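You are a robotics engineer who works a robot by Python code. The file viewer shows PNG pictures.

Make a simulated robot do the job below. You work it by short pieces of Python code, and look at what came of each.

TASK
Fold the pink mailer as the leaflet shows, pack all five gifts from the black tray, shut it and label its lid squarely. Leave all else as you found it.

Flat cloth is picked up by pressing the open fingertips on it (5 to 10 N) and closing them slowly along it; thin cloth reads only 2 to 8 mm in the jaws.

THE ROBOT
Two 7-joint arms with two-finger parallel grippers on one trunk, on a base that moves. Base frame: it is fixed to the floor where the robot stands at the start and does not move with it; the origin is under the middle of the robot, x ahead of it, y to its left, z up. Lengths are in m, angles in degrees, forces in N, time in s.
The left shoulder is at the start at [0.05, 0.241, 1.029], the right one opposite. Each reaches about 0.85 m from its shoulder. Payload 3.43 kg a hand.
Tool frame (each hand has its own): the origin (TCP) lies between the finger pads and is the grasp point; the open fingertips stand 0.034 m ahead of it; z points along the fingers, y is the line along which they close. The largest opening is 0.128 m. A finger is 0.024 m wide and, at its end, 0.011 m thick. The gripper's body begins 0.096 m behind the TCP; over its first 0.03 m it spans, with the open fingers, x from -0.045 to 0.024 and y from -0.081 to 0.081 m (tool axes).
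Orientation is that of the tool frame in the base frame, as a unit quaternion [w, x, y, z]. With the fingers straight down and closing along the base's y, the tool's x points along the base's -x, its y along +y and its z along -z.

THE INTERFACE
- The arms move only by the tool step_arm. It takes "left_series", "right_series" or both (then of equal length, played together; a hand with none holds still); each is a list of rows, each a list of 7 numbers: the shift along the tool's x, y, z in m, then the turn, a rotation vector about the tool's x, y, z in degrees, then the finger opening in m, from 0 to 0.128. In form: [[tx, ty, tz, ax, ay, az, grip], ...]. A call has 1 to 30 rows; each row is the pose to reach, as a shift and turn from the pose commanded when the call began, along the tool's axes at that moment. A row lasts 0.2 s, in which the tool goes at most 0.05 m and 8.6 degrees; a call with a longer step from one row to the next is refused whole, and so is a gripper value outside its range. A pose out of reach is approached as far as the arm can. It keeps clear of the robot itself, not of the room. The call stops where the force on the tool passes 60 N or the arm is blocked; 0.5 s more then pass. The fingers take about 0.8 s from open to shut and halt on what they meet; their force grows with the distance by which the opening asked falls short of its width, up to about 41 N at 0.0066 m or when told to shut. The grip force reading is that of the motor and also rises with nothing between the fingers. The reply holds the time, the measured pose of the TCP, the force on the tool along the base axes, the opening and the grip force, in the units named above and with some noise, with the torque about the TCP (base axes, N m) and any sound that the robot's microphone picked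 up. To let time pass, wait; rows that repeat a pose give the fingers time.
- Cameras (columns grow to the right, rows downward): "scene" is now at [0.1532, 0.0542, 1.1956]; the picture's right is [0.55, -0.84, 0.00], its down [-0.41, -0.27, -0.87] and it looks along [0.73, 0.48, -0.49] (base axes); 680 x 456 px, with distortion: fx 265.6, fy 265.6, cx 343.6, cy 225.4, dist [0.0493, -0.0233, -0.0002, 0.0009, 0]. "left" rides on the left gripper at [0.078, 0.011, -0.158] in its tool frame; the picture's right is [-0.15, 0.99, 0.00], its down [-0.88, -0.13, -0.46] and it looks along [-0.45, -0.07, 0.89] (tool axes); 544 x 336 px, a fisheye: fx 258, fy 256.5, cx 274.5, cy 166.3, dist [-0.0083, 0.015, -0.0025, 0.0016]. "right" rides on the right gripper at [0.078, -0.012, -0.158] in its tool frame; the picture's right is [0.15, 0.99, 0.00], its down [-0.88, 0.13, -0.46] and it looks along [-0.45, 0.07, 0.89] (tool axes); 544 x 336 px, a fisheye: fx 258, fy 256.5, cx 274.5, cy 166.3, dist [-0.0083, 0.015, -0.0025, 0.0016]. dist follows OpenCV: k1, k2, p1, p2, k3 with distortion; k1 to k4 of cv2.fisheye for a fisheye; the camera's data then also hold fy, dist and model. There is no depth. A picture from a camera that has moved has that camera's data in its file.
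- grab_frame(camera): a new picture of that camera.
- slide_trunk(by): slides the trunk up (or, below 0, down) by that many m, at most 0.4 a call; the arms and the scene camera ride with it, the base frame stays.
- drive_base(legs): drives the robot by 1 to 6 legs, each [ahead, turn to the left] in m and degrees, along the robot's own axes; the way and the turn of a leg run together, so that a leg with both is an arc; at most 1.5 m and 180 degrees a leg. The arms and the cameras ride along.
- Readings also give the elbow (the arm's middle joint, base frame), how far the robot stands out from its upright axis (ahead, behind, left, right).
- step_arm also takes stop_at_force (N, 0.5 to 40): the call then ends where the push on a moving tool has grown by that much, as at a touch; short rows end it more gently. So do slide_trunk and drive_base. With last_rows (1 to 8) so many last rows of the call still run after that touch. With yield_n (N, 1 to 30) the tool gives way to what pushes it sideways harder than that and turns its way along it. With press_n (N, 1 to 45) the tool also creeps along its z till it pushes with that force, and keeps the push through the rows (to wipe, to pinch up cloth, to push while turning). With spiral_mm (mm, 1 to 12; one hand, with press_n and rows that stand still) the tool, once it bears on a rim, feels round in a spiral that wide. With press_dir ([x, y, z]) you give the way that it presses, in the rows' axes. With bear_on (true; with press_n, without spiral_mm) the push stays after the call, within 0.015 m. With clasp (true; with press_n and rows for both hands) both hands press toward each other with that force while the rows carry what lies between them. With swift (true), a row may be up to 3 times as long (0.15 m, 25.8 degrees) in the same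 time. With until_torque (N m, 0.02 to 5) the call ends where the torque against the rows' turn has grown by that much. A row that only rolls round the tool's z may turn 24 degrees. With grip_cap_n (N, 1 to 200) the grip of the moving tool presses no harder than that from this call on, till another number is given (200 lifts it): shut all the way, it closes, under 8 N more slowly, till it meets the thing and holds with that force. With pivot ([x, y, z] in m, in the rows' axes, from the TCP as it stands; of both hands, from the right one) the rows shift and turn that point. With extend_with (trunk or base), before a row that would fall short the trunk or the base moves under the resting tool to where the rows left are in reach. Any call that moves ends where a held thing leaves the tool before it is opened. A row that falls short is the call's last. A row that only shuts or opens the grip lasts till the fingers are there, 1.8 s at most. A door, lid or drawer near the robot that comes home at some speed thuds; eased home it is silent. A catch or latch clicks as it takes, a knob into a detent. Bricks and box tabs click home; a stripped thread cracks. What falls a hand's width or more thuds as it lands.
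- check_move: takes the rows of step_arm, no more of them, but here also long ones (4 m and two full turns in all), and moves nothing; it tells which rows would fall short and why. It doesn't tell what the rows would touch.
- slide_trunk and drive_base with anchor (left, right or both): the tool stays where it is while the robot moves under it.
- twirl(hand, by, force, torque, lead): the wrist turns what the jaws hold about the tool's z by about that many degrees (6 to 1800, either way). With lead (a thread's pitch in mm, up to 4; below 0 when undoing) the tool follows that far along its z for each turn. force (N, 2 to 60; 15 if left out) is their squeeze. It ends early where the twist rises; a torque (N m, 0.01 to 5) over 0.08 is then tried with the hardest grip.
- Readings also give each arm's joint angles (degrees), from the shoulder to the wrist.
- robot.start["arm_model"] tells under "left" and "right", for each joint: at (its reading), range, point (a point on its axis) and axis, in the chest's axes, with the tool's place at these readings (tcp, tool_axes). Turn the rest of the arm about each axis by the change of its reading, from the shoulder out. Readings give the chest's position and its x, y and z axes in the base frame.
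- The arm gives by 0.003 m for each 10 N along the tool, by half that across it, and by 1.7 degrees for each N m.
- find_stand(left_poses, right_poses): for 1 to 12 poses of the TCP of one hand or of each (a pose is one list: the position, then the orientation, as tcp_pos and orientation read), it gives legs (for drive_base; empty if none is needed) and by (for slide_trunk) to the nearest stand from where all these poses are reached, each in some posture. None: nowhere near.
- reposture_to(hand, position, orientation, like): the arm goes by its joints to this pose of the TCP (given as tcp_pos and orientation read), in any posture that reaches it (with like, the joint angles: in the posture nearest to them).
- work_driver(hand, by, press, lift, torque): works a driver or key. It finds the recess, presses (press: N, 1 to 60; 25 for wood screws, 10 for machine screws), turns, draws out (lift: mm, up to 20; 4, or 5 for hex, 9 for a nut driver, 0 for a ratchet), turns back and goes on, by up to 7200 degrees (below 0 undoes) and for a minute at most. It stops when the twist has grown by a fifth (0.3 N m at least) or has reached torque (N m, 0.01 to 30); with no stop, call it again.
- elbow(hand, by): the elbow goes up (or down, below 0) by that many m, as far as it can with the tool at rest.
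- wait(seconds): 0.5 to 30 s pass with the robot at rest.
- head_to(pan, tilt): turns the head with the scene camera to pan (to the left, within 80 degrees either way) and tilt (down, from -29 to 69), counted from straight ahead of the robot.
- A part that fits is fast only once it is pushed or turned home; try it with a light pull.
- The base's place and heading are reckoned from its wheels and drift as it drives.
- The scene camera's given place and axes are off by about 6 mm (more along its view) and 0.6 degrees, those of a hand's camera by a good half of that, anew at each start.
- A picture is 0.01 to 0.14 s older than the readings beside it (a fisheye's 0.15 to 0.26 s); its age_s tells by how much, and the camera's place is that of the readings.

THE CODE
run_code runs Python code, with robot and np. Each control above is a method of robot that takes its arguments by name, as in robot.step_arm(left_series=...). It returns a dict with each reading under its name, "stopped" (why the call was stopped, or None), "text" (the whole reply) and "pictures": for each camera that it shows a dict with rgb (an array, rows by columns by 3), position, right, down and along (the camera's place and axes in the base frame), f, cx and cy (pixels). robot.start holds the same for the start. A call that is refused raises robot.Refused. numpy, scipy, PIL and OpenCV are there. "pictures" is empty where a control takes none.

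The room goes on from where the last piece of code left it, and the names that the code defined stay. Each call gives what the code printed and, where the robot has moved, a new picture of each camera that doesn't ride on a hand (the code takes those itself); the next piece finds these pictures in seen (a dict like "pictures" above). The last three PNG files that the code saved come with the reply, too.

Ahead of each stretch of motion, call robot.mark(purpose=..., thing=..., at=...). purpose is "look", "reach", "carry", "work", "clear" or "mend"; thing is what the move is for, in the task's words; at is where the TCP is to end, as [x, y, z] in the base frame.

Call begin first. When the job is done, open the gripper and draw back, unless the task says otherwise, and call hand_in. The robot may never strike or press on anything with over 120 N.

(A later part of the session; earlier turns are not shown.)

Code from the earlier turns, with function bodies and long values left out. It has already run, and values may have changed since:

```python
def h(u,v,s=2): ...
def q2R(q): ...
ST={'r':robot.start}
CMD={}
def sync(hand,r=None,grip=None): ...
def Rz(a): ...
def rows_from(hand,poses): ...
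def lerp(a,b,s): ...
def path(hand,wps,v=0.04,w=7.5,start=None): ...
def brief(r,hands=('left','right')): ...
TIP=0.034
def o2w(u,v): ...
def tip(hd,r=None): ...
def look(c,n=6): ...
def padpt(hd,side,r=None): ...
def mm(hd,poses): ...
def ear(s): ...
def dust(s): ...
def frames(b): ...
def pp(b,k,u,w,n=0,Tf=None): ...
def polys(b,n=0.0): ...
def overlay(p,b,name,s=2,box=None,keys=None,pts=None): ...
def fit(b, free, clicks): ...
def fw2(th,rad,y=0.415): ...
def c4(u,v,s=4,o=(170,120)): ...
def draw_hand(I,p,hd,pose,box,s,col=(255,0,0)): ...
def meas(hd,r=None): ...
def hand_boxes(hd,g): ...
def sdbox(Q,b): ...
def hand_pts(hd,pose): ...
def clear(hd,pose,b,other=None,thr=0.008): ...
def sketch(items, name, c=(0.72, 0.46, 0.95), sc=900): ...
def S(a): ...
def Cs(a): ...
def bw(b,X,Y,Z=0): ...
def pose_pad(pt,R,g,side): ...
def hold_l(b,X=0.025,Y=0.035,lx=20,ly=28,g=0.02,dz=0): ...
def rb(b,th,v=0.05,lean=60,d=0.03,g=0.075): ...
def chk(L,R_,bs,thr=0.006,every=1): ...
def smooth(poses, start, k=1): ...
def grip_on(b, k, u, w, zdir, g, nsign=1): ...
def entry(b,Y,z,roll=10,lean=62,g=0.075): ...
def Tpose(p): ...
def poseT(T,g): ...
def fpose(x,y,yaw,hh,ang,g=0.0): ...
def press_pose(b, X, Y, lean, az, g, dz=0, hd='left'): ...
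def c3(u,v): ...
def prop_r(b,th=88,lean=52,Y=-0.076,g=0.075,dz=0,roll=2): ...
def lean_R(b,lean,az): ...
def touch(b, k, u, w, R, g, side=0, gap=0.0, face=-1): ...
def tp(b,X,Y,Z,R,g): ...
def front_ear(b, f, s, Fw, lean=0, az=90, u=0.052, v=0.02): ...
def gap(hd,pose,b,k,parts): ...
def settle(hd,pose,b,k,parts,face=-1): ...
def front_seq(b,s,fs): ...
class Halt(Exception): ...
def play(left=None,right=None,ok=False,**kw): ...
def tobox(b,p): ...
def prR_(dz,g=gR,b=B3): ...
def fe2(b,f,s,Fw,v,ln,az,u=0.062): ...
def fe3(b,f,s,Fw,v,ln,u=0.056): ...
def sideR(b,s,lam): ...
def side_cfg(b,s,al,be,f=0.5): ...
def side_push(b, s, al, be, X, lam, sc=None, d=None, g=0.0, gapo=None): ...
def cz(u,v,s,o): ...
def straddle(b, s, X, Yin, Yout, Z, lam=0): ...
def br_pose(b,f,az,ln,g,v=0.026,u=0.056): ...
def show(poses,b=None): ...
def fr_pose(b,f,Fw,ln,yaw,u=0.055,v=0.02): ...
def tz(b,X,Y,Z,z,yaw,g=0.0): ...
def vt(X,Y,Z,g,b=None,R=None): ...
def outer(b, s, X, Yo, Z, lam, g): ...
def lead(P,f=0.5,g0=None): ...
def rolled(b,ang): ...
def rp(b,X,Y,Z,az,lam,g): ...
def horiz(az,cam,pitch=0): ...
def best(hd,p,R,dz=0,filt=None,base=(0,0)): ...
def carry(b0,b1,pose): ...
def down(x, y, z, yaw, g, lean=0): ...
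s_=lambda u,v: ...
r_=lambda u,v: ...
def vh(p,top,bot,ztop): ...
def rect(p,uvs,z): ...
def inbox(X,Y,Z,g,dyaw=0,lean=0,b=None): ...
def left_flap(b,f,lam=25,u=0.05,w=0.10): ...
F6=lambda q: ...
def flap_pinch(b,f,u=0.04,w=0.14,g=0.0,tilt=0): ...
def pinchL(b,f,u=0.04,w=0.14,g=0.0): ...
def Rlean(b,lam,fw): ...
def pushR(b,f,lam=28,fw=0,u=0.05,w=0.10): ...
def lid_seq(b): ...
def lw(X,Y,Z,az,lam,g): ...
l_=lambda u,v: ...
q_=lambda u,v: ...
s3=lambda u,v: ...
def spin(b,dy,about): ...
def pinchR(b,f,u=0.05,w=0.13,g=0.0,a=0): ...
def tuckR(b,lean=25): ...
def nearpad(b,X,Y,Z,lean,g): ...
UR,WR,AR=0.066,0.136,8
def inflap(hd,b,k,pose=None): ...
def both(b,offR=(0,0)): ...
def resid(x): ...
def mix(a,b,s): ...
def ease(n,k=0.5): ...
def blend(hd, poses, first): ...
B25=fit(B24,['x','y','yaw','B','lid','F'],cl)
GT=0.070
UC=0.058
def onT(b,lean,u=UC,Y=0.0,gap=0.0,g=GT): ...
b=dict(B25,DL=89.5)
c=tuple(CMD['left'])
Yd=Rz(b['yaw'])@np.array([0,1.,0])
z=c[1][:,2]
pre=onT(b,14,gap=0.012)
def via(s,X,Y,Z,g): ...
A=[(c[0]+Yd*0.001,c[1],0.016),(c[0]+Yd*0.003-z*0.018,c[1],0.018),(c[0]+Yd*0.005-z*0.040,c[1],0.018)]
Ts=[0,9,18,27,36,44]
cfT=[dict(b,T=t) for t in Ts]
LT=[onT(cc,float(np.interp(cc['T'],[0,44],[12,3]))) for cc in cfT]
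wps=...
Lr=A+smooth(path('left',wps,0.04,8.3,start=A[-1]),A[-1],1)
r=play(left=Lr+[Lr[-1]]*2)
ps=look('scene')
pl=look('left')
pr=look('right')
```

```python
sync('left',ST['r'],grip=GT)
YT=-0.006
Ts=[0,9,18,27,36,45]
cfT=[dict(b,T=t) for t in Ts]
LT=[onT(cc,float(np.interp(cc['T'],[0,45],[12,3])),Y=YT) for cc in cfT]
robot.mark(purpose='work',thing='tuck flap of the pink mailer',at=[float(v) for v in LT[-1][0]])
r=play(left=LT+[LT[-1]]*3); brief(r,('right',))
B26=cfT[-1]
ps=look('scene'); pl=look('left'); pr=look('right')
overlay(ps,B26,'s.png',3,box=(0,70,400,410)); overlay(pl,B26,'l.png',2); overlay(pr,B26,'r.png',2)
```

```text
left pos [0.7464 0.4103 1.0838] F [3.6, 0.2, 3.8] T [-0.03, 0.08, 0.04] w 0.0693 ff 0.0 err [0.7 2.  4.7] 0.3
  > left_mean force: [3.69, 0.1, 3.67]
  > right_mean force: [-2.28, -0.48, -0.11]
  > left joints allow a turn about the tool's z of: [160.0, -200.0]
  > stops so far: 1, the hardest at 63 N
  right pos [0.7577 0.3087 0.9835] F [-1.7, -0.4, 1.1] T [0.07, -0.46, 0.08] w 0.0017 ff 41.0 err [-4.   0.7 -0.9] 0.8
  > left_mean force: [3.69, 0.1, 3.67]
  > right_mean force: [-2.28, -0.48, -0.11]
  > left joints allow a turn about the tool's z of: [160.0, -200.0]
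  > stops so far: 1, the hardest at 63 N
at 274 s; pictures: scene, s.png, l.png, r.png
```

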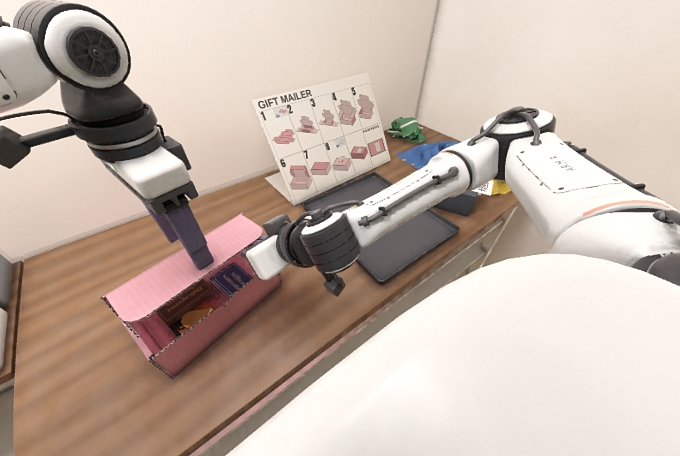

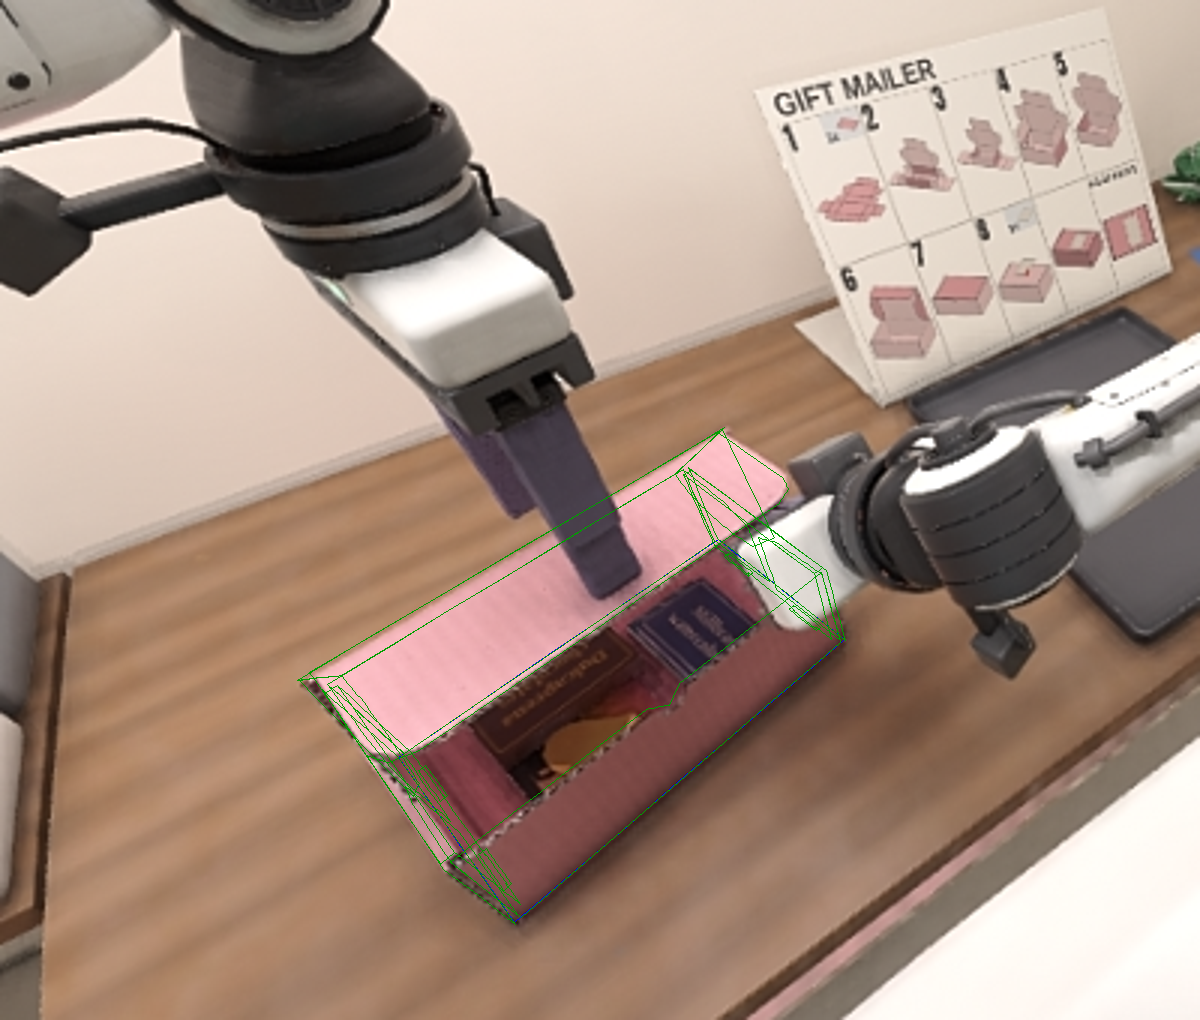

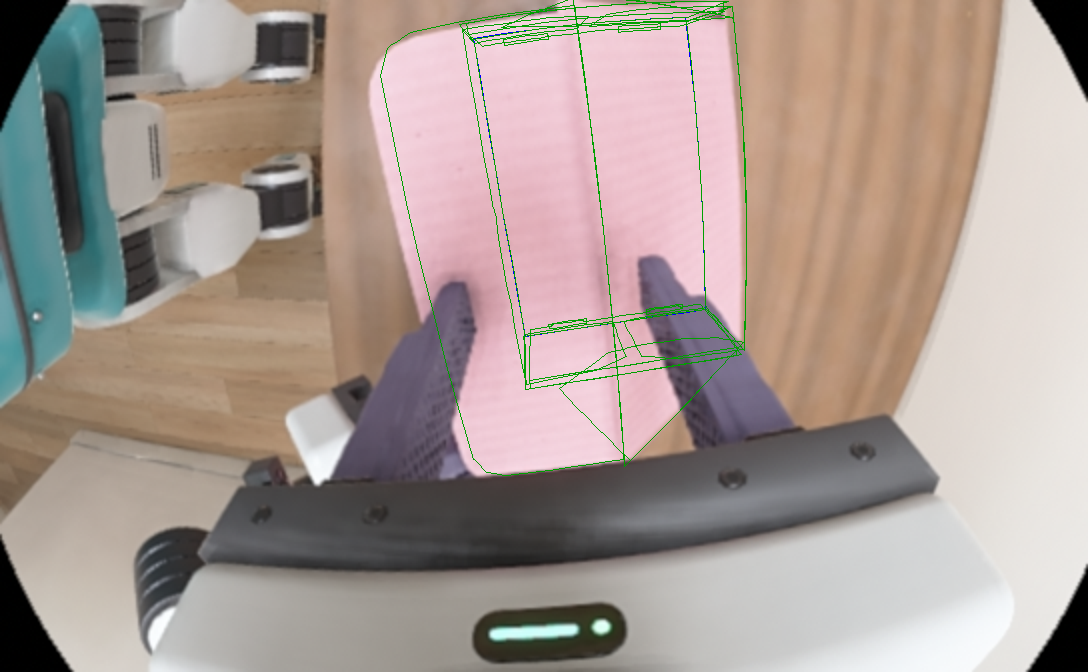

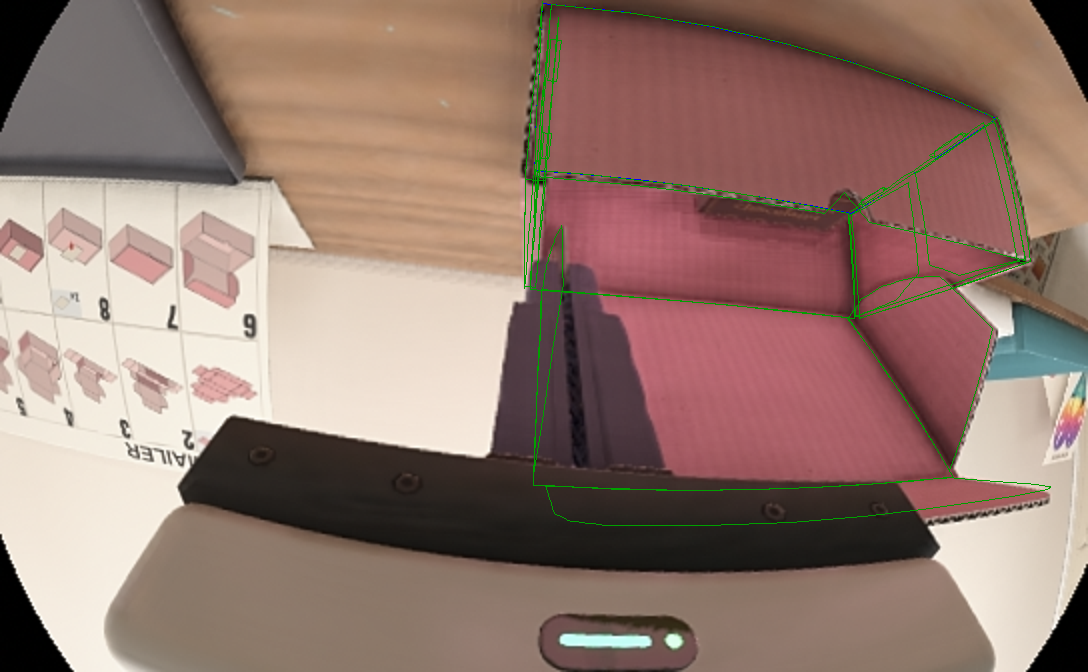

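```python
o=(0,70)
cl=[(ps,('T',0.0765,0.093),cz(404,756,3,o)),(ps,('T',0.072,-0.103),cz(786,488,3,o)),(ps,('lid',0.154,-0.112),cz(726,429,3,o)),(ps,('F',0.072,0),cz(672,712,3,o)),(ps,('F',0.083,-0.1195),cz(456,864,3,o)),
    (pr,('T',0.072,0.103),h(1046,498)),(pr,('lid',0.154,0.112),h(955,477)),(pr,('F',0.083,0.1195),h(541,176)),(pr,('F',0.072,0),h(845,193)),(pr,('F',0.083,-0.1195),h(1027,262)),(pr,('F',0,-0.1195),h(995,118)),(pr,('lid',0,0.112),h(856,319)),
    (pl,('T',0.072,0.103),h(387,48)),(pl,('T',0.0765,0.093),h(371,88)),(pl,('lid',0.154,-0.112),h(626,459)),(pl,('lid',0,0.112),h(727,20))]
B27=fit(B26,['x','y','yaw','B','lid','T'],cl); print('el',180-B27['B']-B27['lid'])
r=ST['r']
def meas(hd): r=ST['r']; return (np.array(r[hd+'_tcp_pos']),q2R(r[hd+'_orientation']),r[hd+'_width'])
Ti=np.linalg.inv(frames(B27)['T'])
print('near pad edge in T',np.round(Ti@np.r_[padpt('left',-1),1],4))
for t in (B27['T'],44,47,50,53): print(round(t,1),{k:v for k,v in clear('right',meas('right'),dict(B27,T=t),None,0.02).items() if '/T' in k})
print(np.round(inflap('right',B27,'DR')[0],4))
overlay(ps,B27,'s.png',3,box=(0,70,400,410)); overlay(pl,B27,'l.png',2); overlay(pr,B27,'r.png',2)
```

```text
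{'x': np.float64(0.7948), 'y': np.float64(0.4271), 'yaw': np.float64(13.8295), 'B': np.float64(88.1617), 'lid': np.float64(47.4064), 'T': np.float64(41.6433)} res [3.8 1.2 0.8 2.1 1.9 3.1 0.5 2.1 0.6 0.9 1.2 3.5 2.7 6.9 3.4 2.9]
el 44.4319469755865
near pad edge in T [ 0.056  -0.0047 -0.003   1.    ]
41.6 {'f+3/T': 12.1, 'f-3/T': 16.3}
44 {'f+3/T': 9.5, 'f-3/T': 14.0}
47 {'f+2/T': 17.4, 'f+3/T': 6.3, 'f-2/T': 18.2, 'f-3/T': 11.1}
50 {'f+2/T': 13.9, 'f+3/T': 3.3, 'f-2/T': 14.8, 'f-3/T': 8.5}
53 {'f+2/T': 10.4, 'f+3/T': 0.4, 'f-2/T': 11.3, 'f-3/T': 6.1}
[0.0676 0.1388 0.0011]
at 274 s; pictures: s.png, l.png, r.png
```

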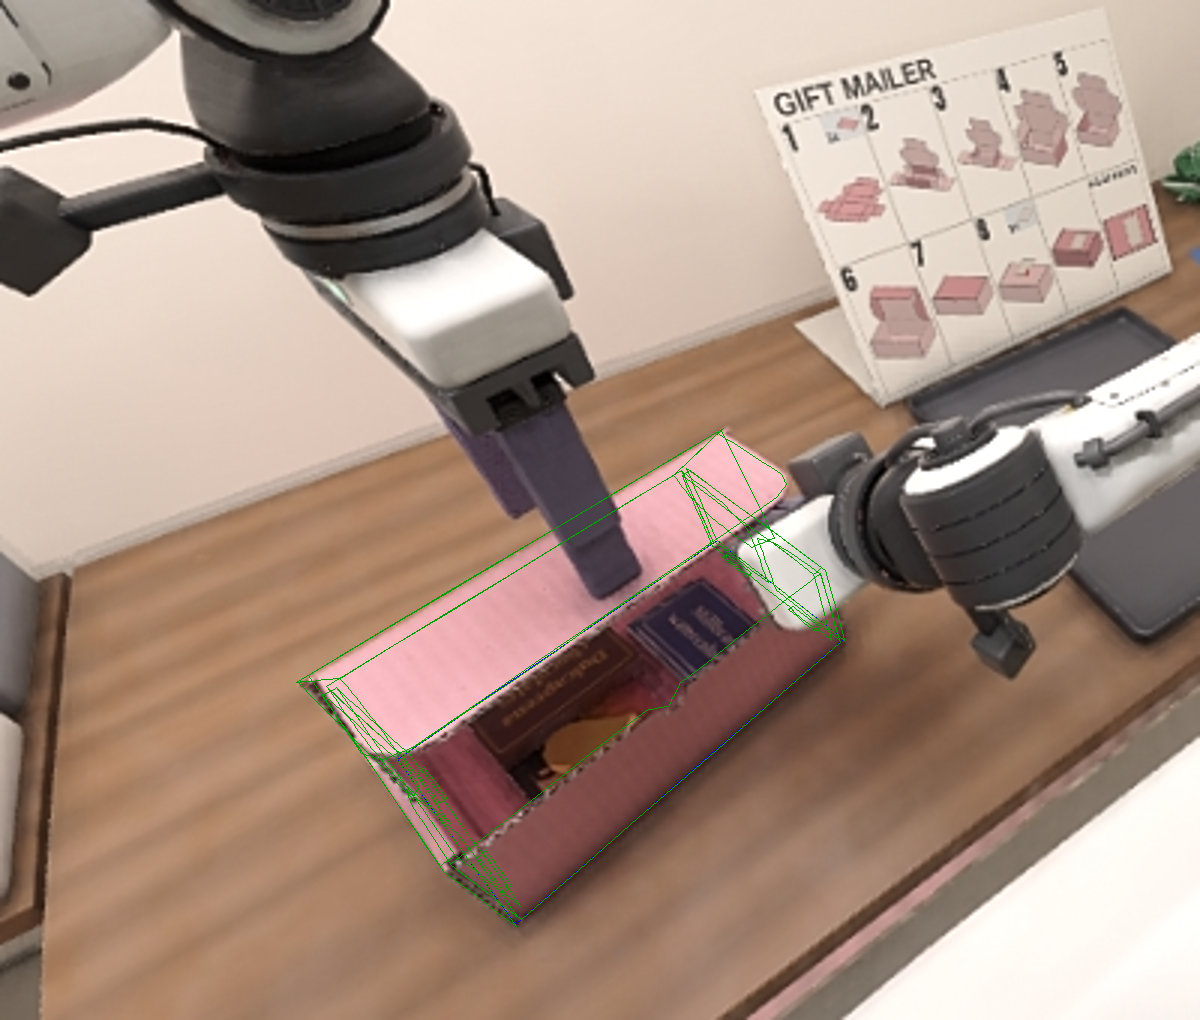

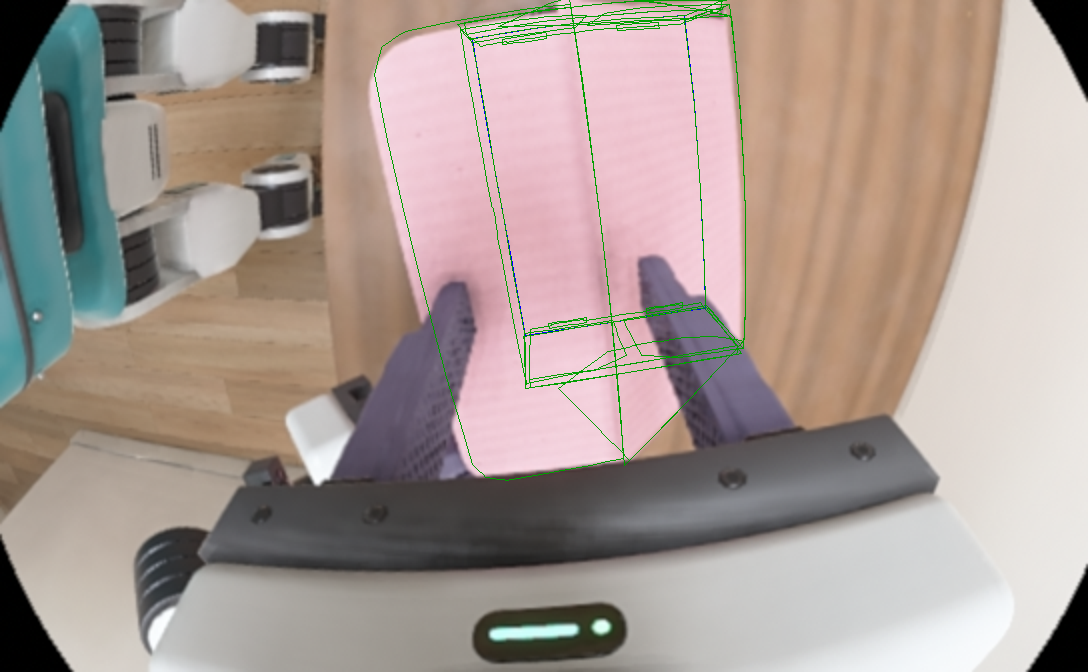

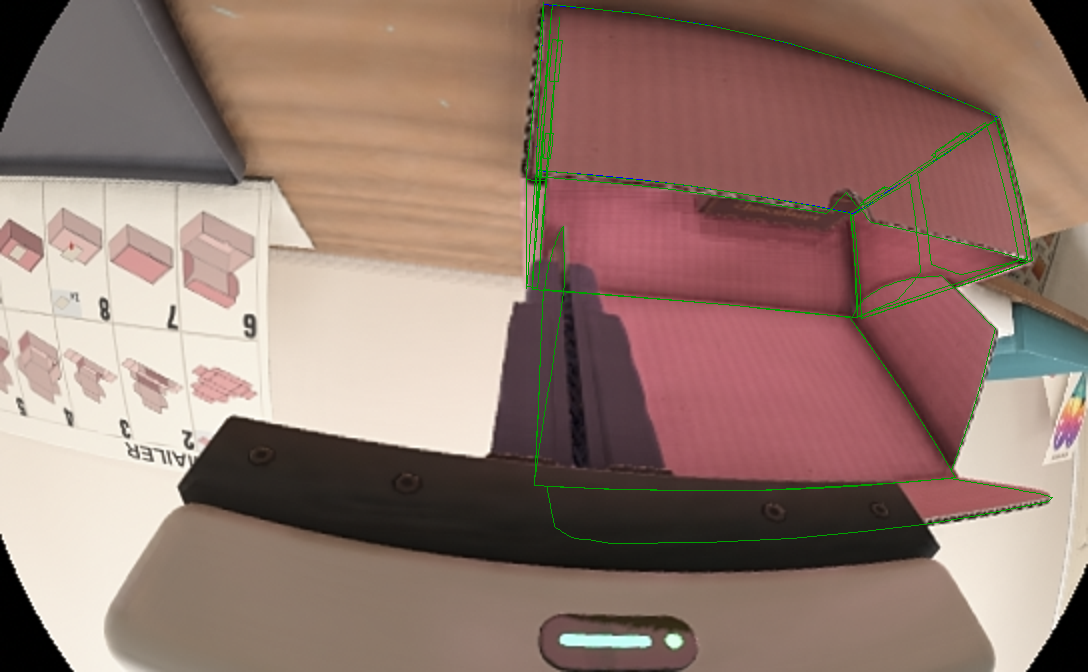

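```python
sync('left',ST['r'],grip=GT)
Xd=Rz(B27['yaw'])@np.array([1.,0,0])
def rel(bA,bB,leanA,leanB,u=0.056):
    A_=onT(bA,leanA,u,YT); B_=onT(bB,leanB,u,YT); return B_[0]-A_[0],B_[1]@A_[1].T
B28=dict(B27,T=51,lid=B27['lid']-0.6)
dp,dR=rel(B27,B28,3,3); print(np.round(Rz(-B27['yaw'])@dp*1000,1))
c=tuple(CMD['left']); e=(c[0]+dp+Xd*0.0033,dR@c[1],GT)
robot.mark(purpose='work',thing='tuck flap of the pink mailer',at=[float(v) for v in e[0]])
r=play(left=[lerp(c,e,0.5),e,e,e,e]); brief(r,('right',))
def lidmom(hd,b):
    r=ST['r']; F=np.array(r.get(hd+'_mean force',r[hd+'_force'])); T=np.array(r[hd+'_torque']); hp=pp(b,'lid',0,0); Yd=Rz(b['yaw'])@np.array([0,1.,0])
    return round(float((T+np.cross(np.array(r[hd+'_tcp_pos'])-hp,F))@Yd),3),np.round(Rz(-b['yaw'])@F,2)
print(lidmom('left',B28),lidmom('right',B28))
ps=look('scene'); pl=look('left'); pr=look('right')
overlay(ps,B28,'s.png',3,box=(0,70,400,410)); overlay(pl,B28,'l.png',2); overlay(pr,B28,'r.png',2)
```

```text
[ 1.1 -0.  -8.5]
  left pos [0.7478 0.4109 1.0747] F [-1.1, -0.3, 4.6] T [-0.06, 0.21, 0.04] w 0.0699 ff 0.6 err [-2.9 -0.4 -0.6] 0.5
  > left_mean force: [-0.9, 0.14, 5.17]
  > right_mean force: [-1.34, -0.84, -0.06]
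  > left joints allow a turn about the tool's z of: [160.0, -200.0]
  > stops so far: 1, the hardest at 63 N
  right pos [0.7612 0.3098 0.9837] F [-0.5, -1.1, 0.0] T [0.08, -0.22, 0.15] w 0.0017 ff 40.6 err [-0.5  1.8 -0.7] 0.4
  > left_mean force: [-0.9, 0.14, 5.17]
  > right_mean force: [-1.34, -0.84, -0.06]
  > left joints allow a turn about the tool's z of: [160.0, -200.0]
  > stops so far: 1, the hardest at 63 N
(0.78, array([-0.84,  0.35,  5.17])) (-0.315, array([-1.5 , -0.5 , -0.06]))
at 275 s; pictures: scene, s.png, l.png, r.png
```

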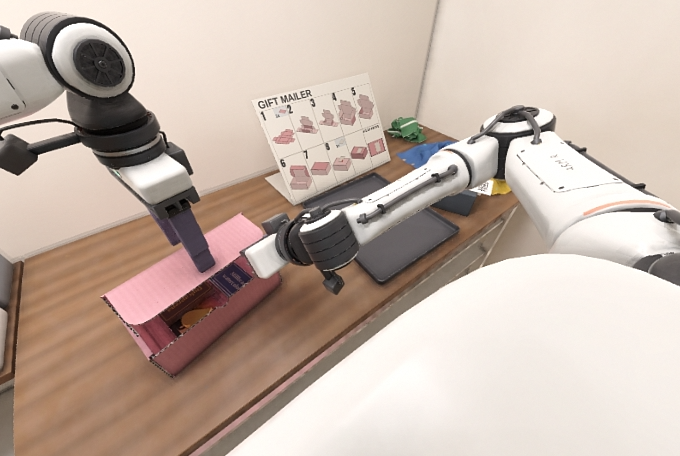

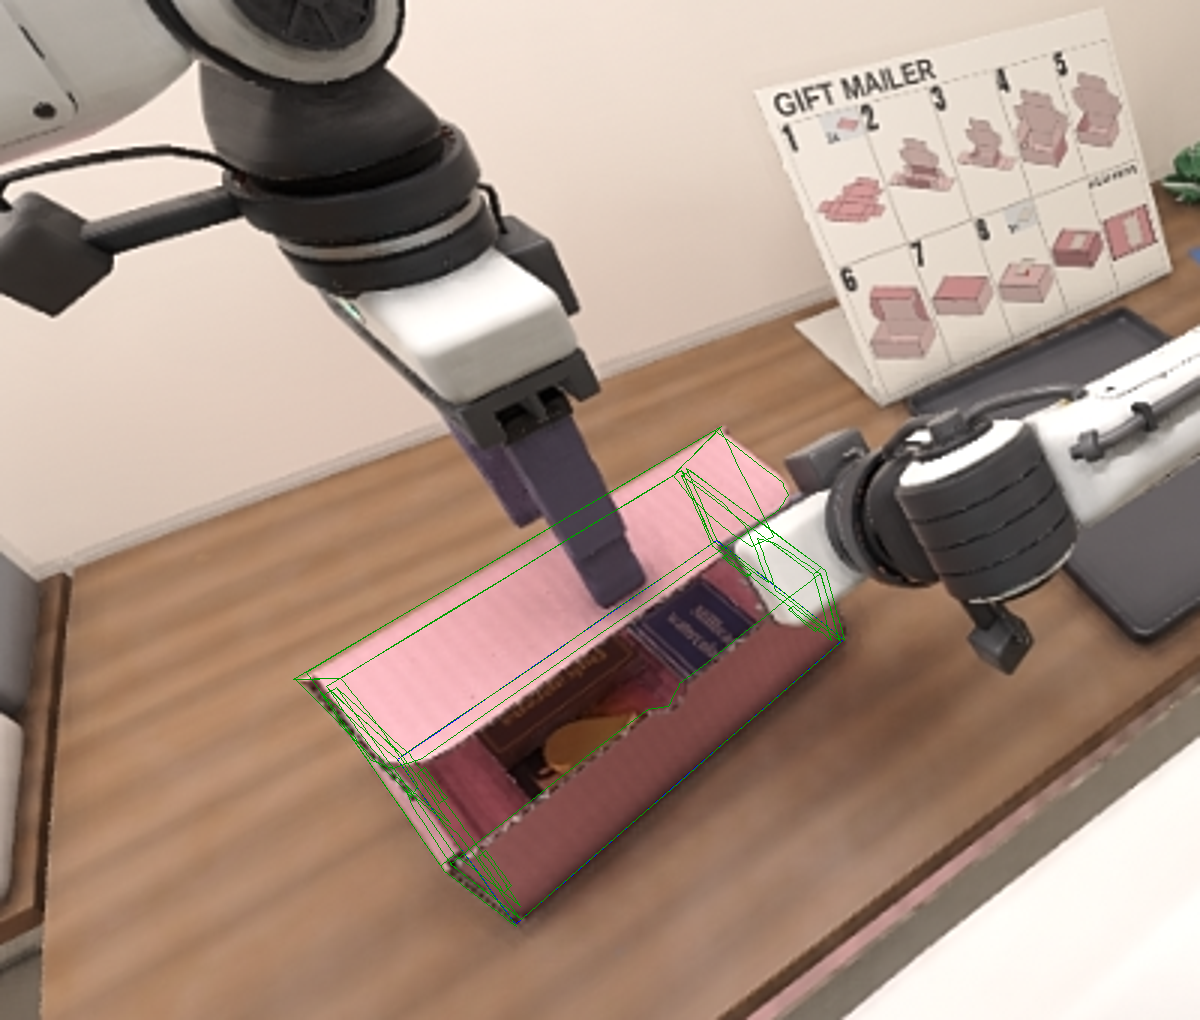

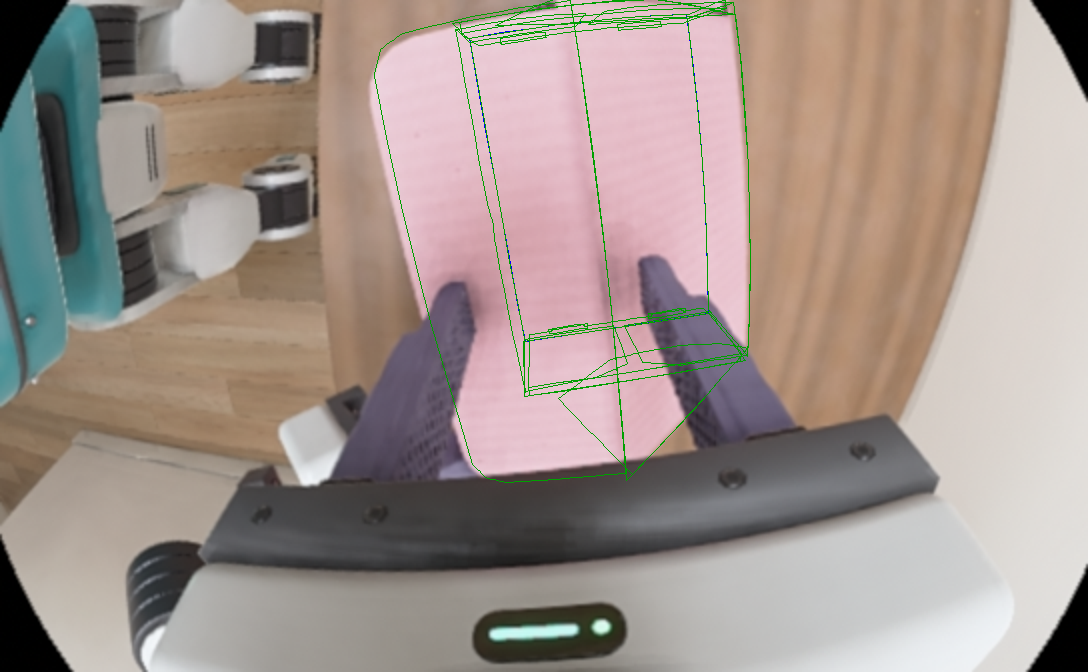

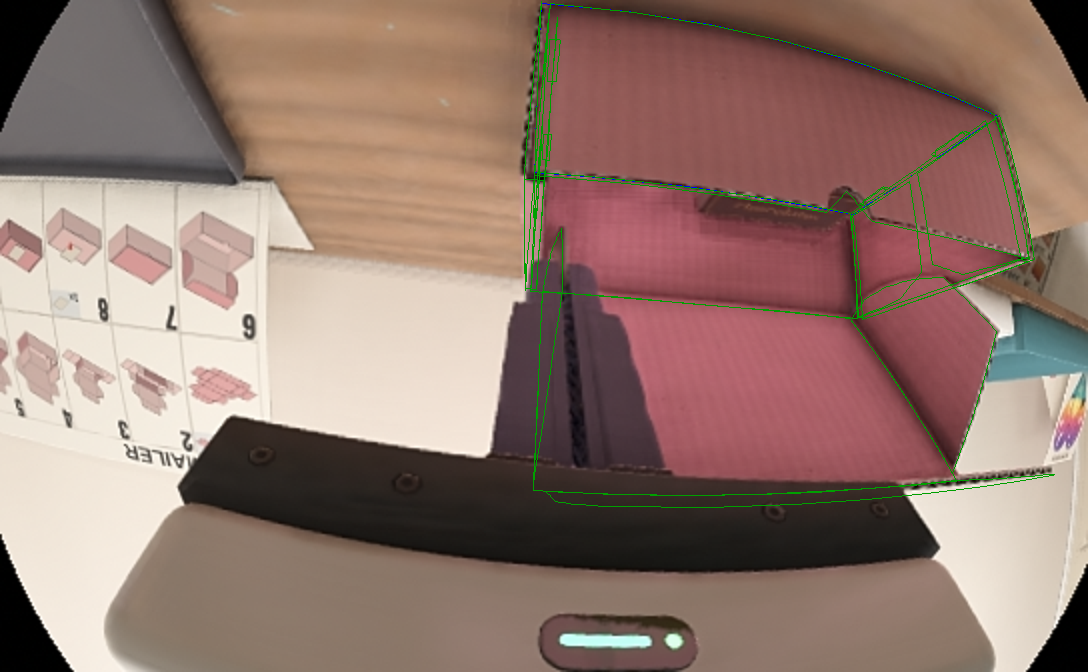

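```python
sync('left',ST['r'],grip=GT); sync('right',ST['r'],grip=0.0)
b=dict(B28,T=52,lid=B27['lid']); b2=dict(b,DR=89.5)
c=tuple(CMD['right']); t0=tobox(b,tip('right')); print(np.round(t0,4))
hold=tp(b,-0.005,-0.129,0.094,Rlean(b,12,0),0.0)
def via(s,X,Y,Z,g): return tp(b,X,Y,Z,lerp(c,hold,s)[1],g)
A=[c,c,(c[0],c[1],0.014),via(0,t0[0]-0.017,t0[1]-0.003,t0[2]+0.002,0.014),via(0,t0[0]-0.037,t0[1]-0.005,t0[2]+0.005,0.014)]
wps=[via(0.02,-0.083,-0.148,0.118,0.008),via(0.25,-0.072,-0.178,0.118,0.0),via(0.6,-0.045,-0.172,0.114,0.0),via(0.88,-0.016,-0.148,0.106,0.0),hold]
Rr=A+smooth(path('right',wps,0.04,8.3,start=A[-1]),A[-1],1)
l=tuple(CMD['left']); l2=(l[0]+Xd*0.0035,l[1],GT)
Lr=[lerp(l,l2,0.6)]+[l2]*(len(Rr)-1)
for i,q in enumerate(Rr): print(i,np.round(tobox(b,q[0]+TIP*q[1][:,2])*1000),clear('right',q,b if i<2 else b2,l2,0.010))
print(robot.check_move(right_series=rows_from('right',Rr))['text']); print(mm('right',Rr))
```

```text
[-0.0334 -0.1061  0.1119]
0 [ -33. -106.  112.] {'f+1/DR': 0.1, 'f+2/DR': 6.9, 'f-1/DR': -3.3, 'f-2/DR': 6.7, 'f+3/T': -1.5, 'f-3/T': 4.0}
1 [ -33. -106.  112.] {'f+1/DR': 0.1, 'f+2/DR': 6.9, 'f-1/DR': -3.3, 'f-2/DR': 6.7, 'f+3/T': -1.5, 'f-3/T': 4.0}
2 [ -33. -106.  112.] {'f-1/DR': -1.9, 'f-2/DR': 6.9, 'f+3/T': -1.9, 'f-3/T': 9.9}
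3 [ -50. -109.  114.] {'f+1/DR': 8.2, 'f-1/DR': 1.6, 'f+2/T': 7.6, 'f+3/T': 6.6}
4 [ -70. -111.  117.] {}
5 [ -78. -143.  118.] {}
6 [ -77. -163.  118.] {}
7 [ -71. -174.  117.] {}
8 [ -63. -176.  116.] {}
9 [ -54. -174.  115.] {}
10 [ -44. -169.  113.] {}
11 [ -30. -160.  110.] {}
12 [ -17. -146.  104.] {}
13 [  -5. -129.   94.] {'f+1/DR': 4.4, 'f+2/DR': 6.7}
every row is in reach
[13, 13, 13, 9, 5, 5, 8, 14, 20, 28, 37, 43, 41, 37]
at 275 s; pictures: scene
```

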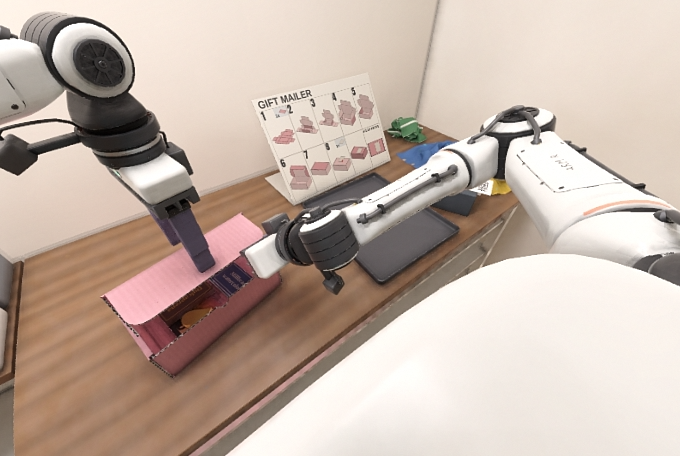

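```python
pA=pinchR(b,94,UR,WR,0,AR)[0]; pB=pinchR(b,89.8,UR,WR,0,AR)[0]
c1=(c[0]+pB[0]-pA[0],pB[1]@pA[1].T@c[1],0.0); t1=tobox(b,c1[0]+TIP*c1[1][:,2]); print(np.round(t1,4))
def via(s,X,Y,Z,g): return tp(b,X,Y,Z,lerp(c1,hold,s)[1],g)
A=[lerp(c,c1,0.6),c1,(c1[0],c1[1],0.012),via(0,t1[0]-0.019,t1[1]-0.001,t1[2]+0.001,0.012),via(0,t1[0]-0.040,t1[1]-0.002,t1[2]+0.004,0.012)]
hold=tp(b,-0.003,-0.130,0.095,Rlean(b,12,0),0.0)
wps=[via(0.02,-0.080,-0.148,0.117,0.006),via(0.25,-0.070,-0.178,0.118,0.0),via(0.6,-0.045,-0.172,0.114,0.0),via(0.88,-0.016,-0.148,0.106,0.0),hold]
Rr=A+smooth(path('right',wps,0.04,8.3,start=A[-1]),A[-1],1)
Rr+=[Rr[-1]]*3
Lr=[lerp(l,l2,0.6)]+[l2]*(len(Rr)-1)
for i,q in enumerate(Rr[:-3]):
    a=clear('right',q,b2,l2,0.008)
    if a: print(i,a)
t=robot.check_move(right_series=rows_from('right',Rr))['text']; print(t)
assert 'every row' in t
robot.mark(purpose='reach',thing='right wall of the pink mailer',at=[float(v) for v in hold[0]])
r=play(left=Lr,right=Rr)
print(lidmom('left',b))
ps=look('scene'); pl=look('left'); pr=look('right')
overlay(ps,b2,'s.png',3,box=(0,70,400,410)); overlay(pl,b2,'l.png',2); overlay(pr,b2,'r.png',2)
```

```text
[-0.0335 -0.1105  0.1118]
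0 {'f+1/DR': 1.9, 'f+2/DR': 7.3, 'f-1/DR': -5.5, 'f-2/DR': 6.7, 'f+3/T': -0.6, 'f-3/T': 6.1}
1 {'f+1/DR': 0.3, 'f+2/DR': 6.9, 'f-1/DR': -3.5, 'f-2/DR': 6.7, 'f+3/T': -0.1, 'f-3/T': 7.7}
2 {'f+1/DR': 6.3, 'f-1/DR': 2.5, 'f-2/DR': 7.7, 'f+3/T': -0.1}
3 {'f+1/DR': 5.5, 'f-1/DR': 3.4}
13 {'f+1/DR': 5.3, 'f+2/DR': 7.6}
every row is in reach
  left pos [0.7528 0.4122 1.0727] F [-1.2, 0.6, 3.0] T [0.0, 0.15, 0.0] w 0.07 ff 1.1 err [ 1.6  0.5 -2. ] 0.4
  right pos [0.825  0.2921 0.9813] F [-0.8, 0.1, -0.5] T [0.02, 0.0, -0.02] w 0.0 ff 18.1 err [ 0.4 -1.2  1.5] 0.3
  > left_mean force: [-1.66, -0.4, 2.12]
  > right_mean force: [0.59, -0.01, -0.41]
  > left joints allow a turn about the tool's z of: [160.0, -200.0]
  > right joints allow a turn about the tool's z of: [150.0, -190.0]
  > stops so far: 1, the hardest at 63 N
(0.177, array([-1.71,  0.01,  2.12]))
at 279 s; pictures: scene, s.png, l.png, r.png
```

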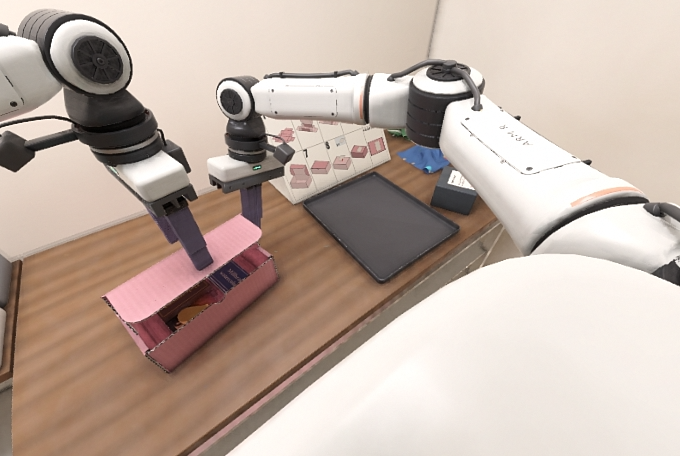

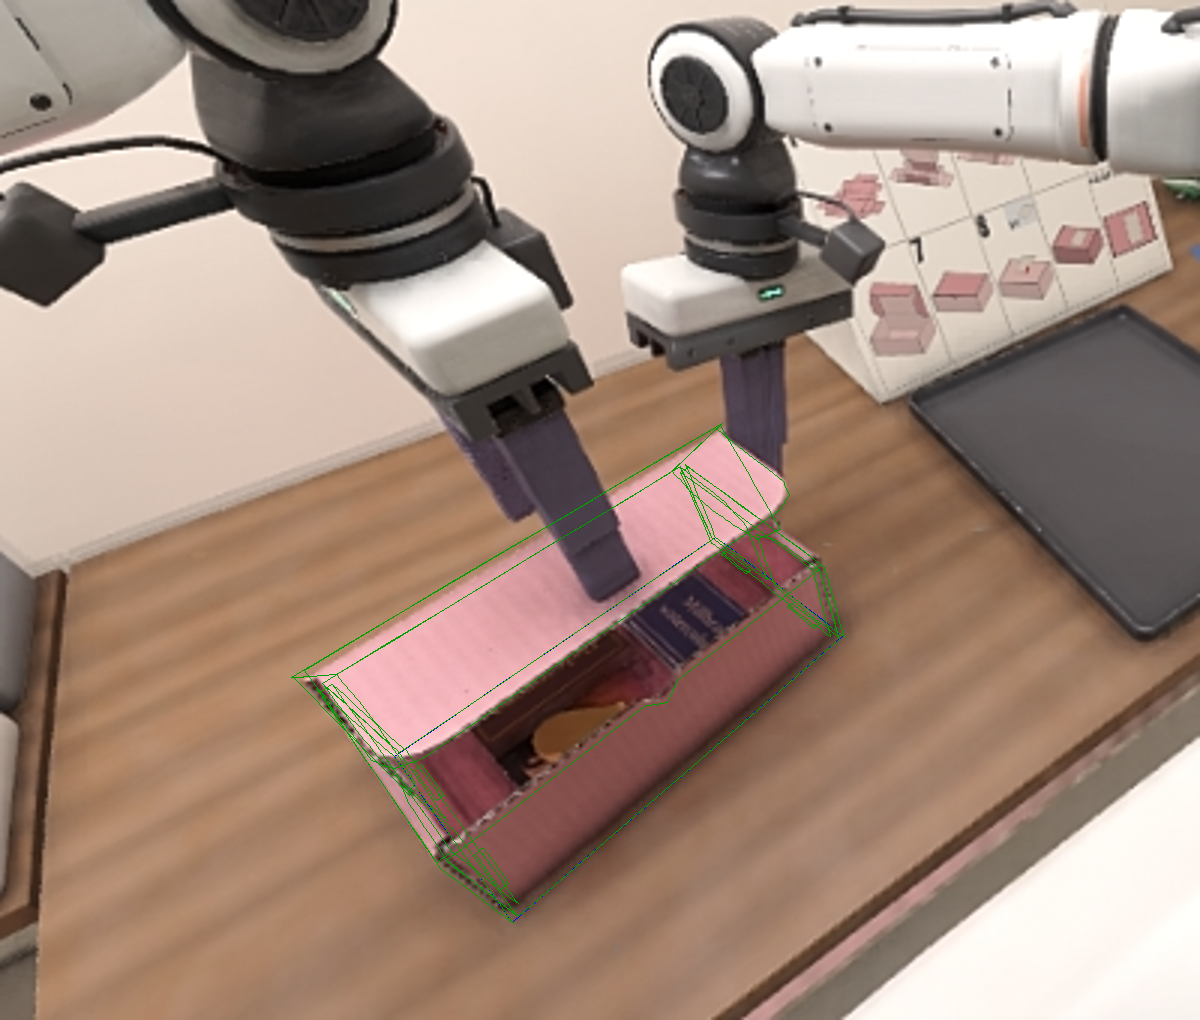

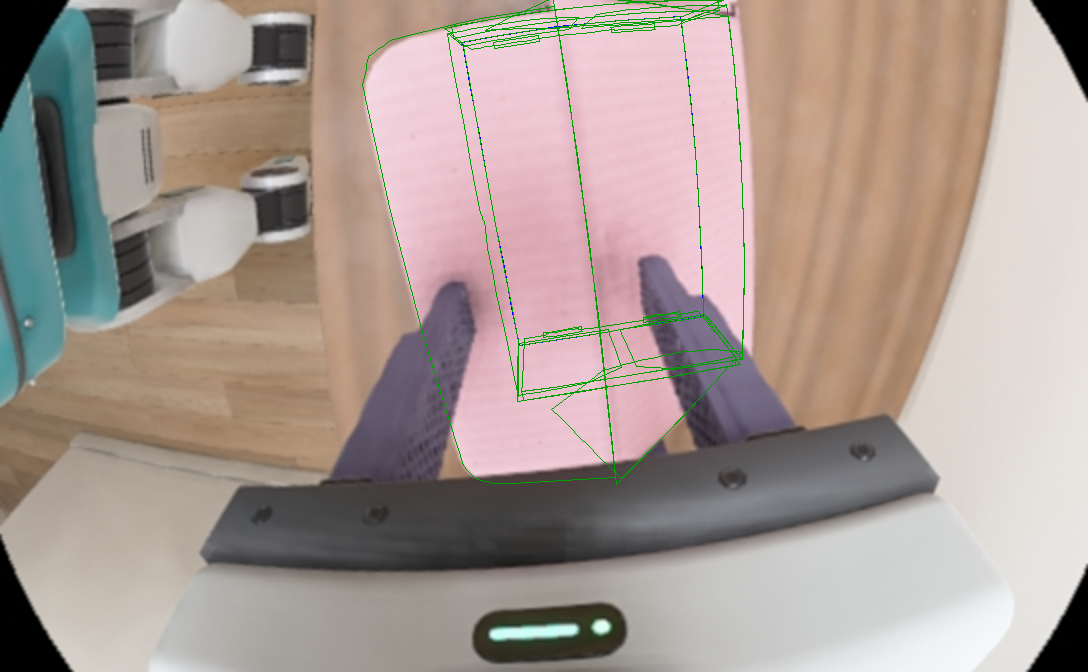

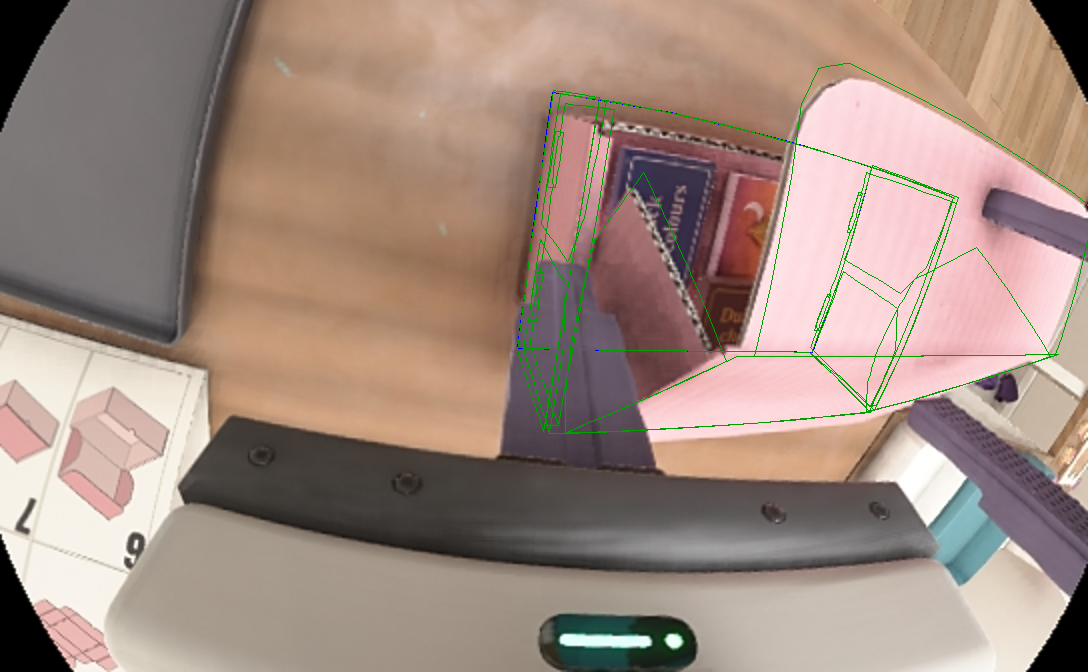

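```python
o=(0,70)
cl=[(ps,('F',0.083,-0.1195),cz(447,846,3,o)),(ps,('F',0.083,0.1195),cz(815,560,3,o)),(ps,('F',0.072,0),cz(662,703,3,o)),(ps,('lid',0.154,0.112),cz(306,680,3,o)),(ps,('T',0.0765,0.093),cz(410,757,3,o)),
    (pr,('F',0.083,0.1195),h(603,126)),(pr,('DR',0.075,0.121),h(634,192)),(pr,('DR',0,0.149),h(711,349)),(pr,('T',0,-0.107),h(741,349)),(pr,('T',0.0765,-0.093),h(852,79)),(pr,('T',0.062,-0.107),h(803,113)),(pr,('R',0,0.0805) if False else ('base',-0.0793,-0.123),h(551,109)),
    (pl,('lid',0,0.112),h(734,14)),(pl,('T',0.0765,0.093),h(365,92)),(pl,('lid',0.154,-0.112),h(622,466))]
B29=fit(b2,['x','y','yaw','B','lid','T','F'],cl); print('el',180-B29['B']-B29['lid'])
Ti=np.linalg.inv(frames(B29)['T'])
print('near pad edge in T',np.round(Ti@np.r_[padpt('left',-1),1],4)); print('right tip',np.round(tobox(B29,tip('right')),4))
overlay(ps,B29,'s.png',3,box=(0,70,400,410)); overlay(pl,B29,'l.png',2); overlay(pr,B29,'r.png',4,box=(230,20,544,240))
```

```text
{'x': np.float64(0.8019), 'y': np.float64(0.4301), 'yaw': np.float64(14.5169), 'B': np.float64(86.9959), 'lid': np.float64(52.7706), 'T': np.float64(39.8154), 'F': np.float64(90.4624)} res [3.1 1.9 2.7 3.4 4.1 0.7 2.2 3.7 2.3 3.7 1.5 0.1 3.1 4.3 3.1]
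el 40.233542836224174
near pad edge in T [ 0.0513 -0.0044 -0.0028  1.    ]
right tip [-0.0122 -0.1323  0.0965]
at 279 s; pictures: s.png, l.png, r.png
```

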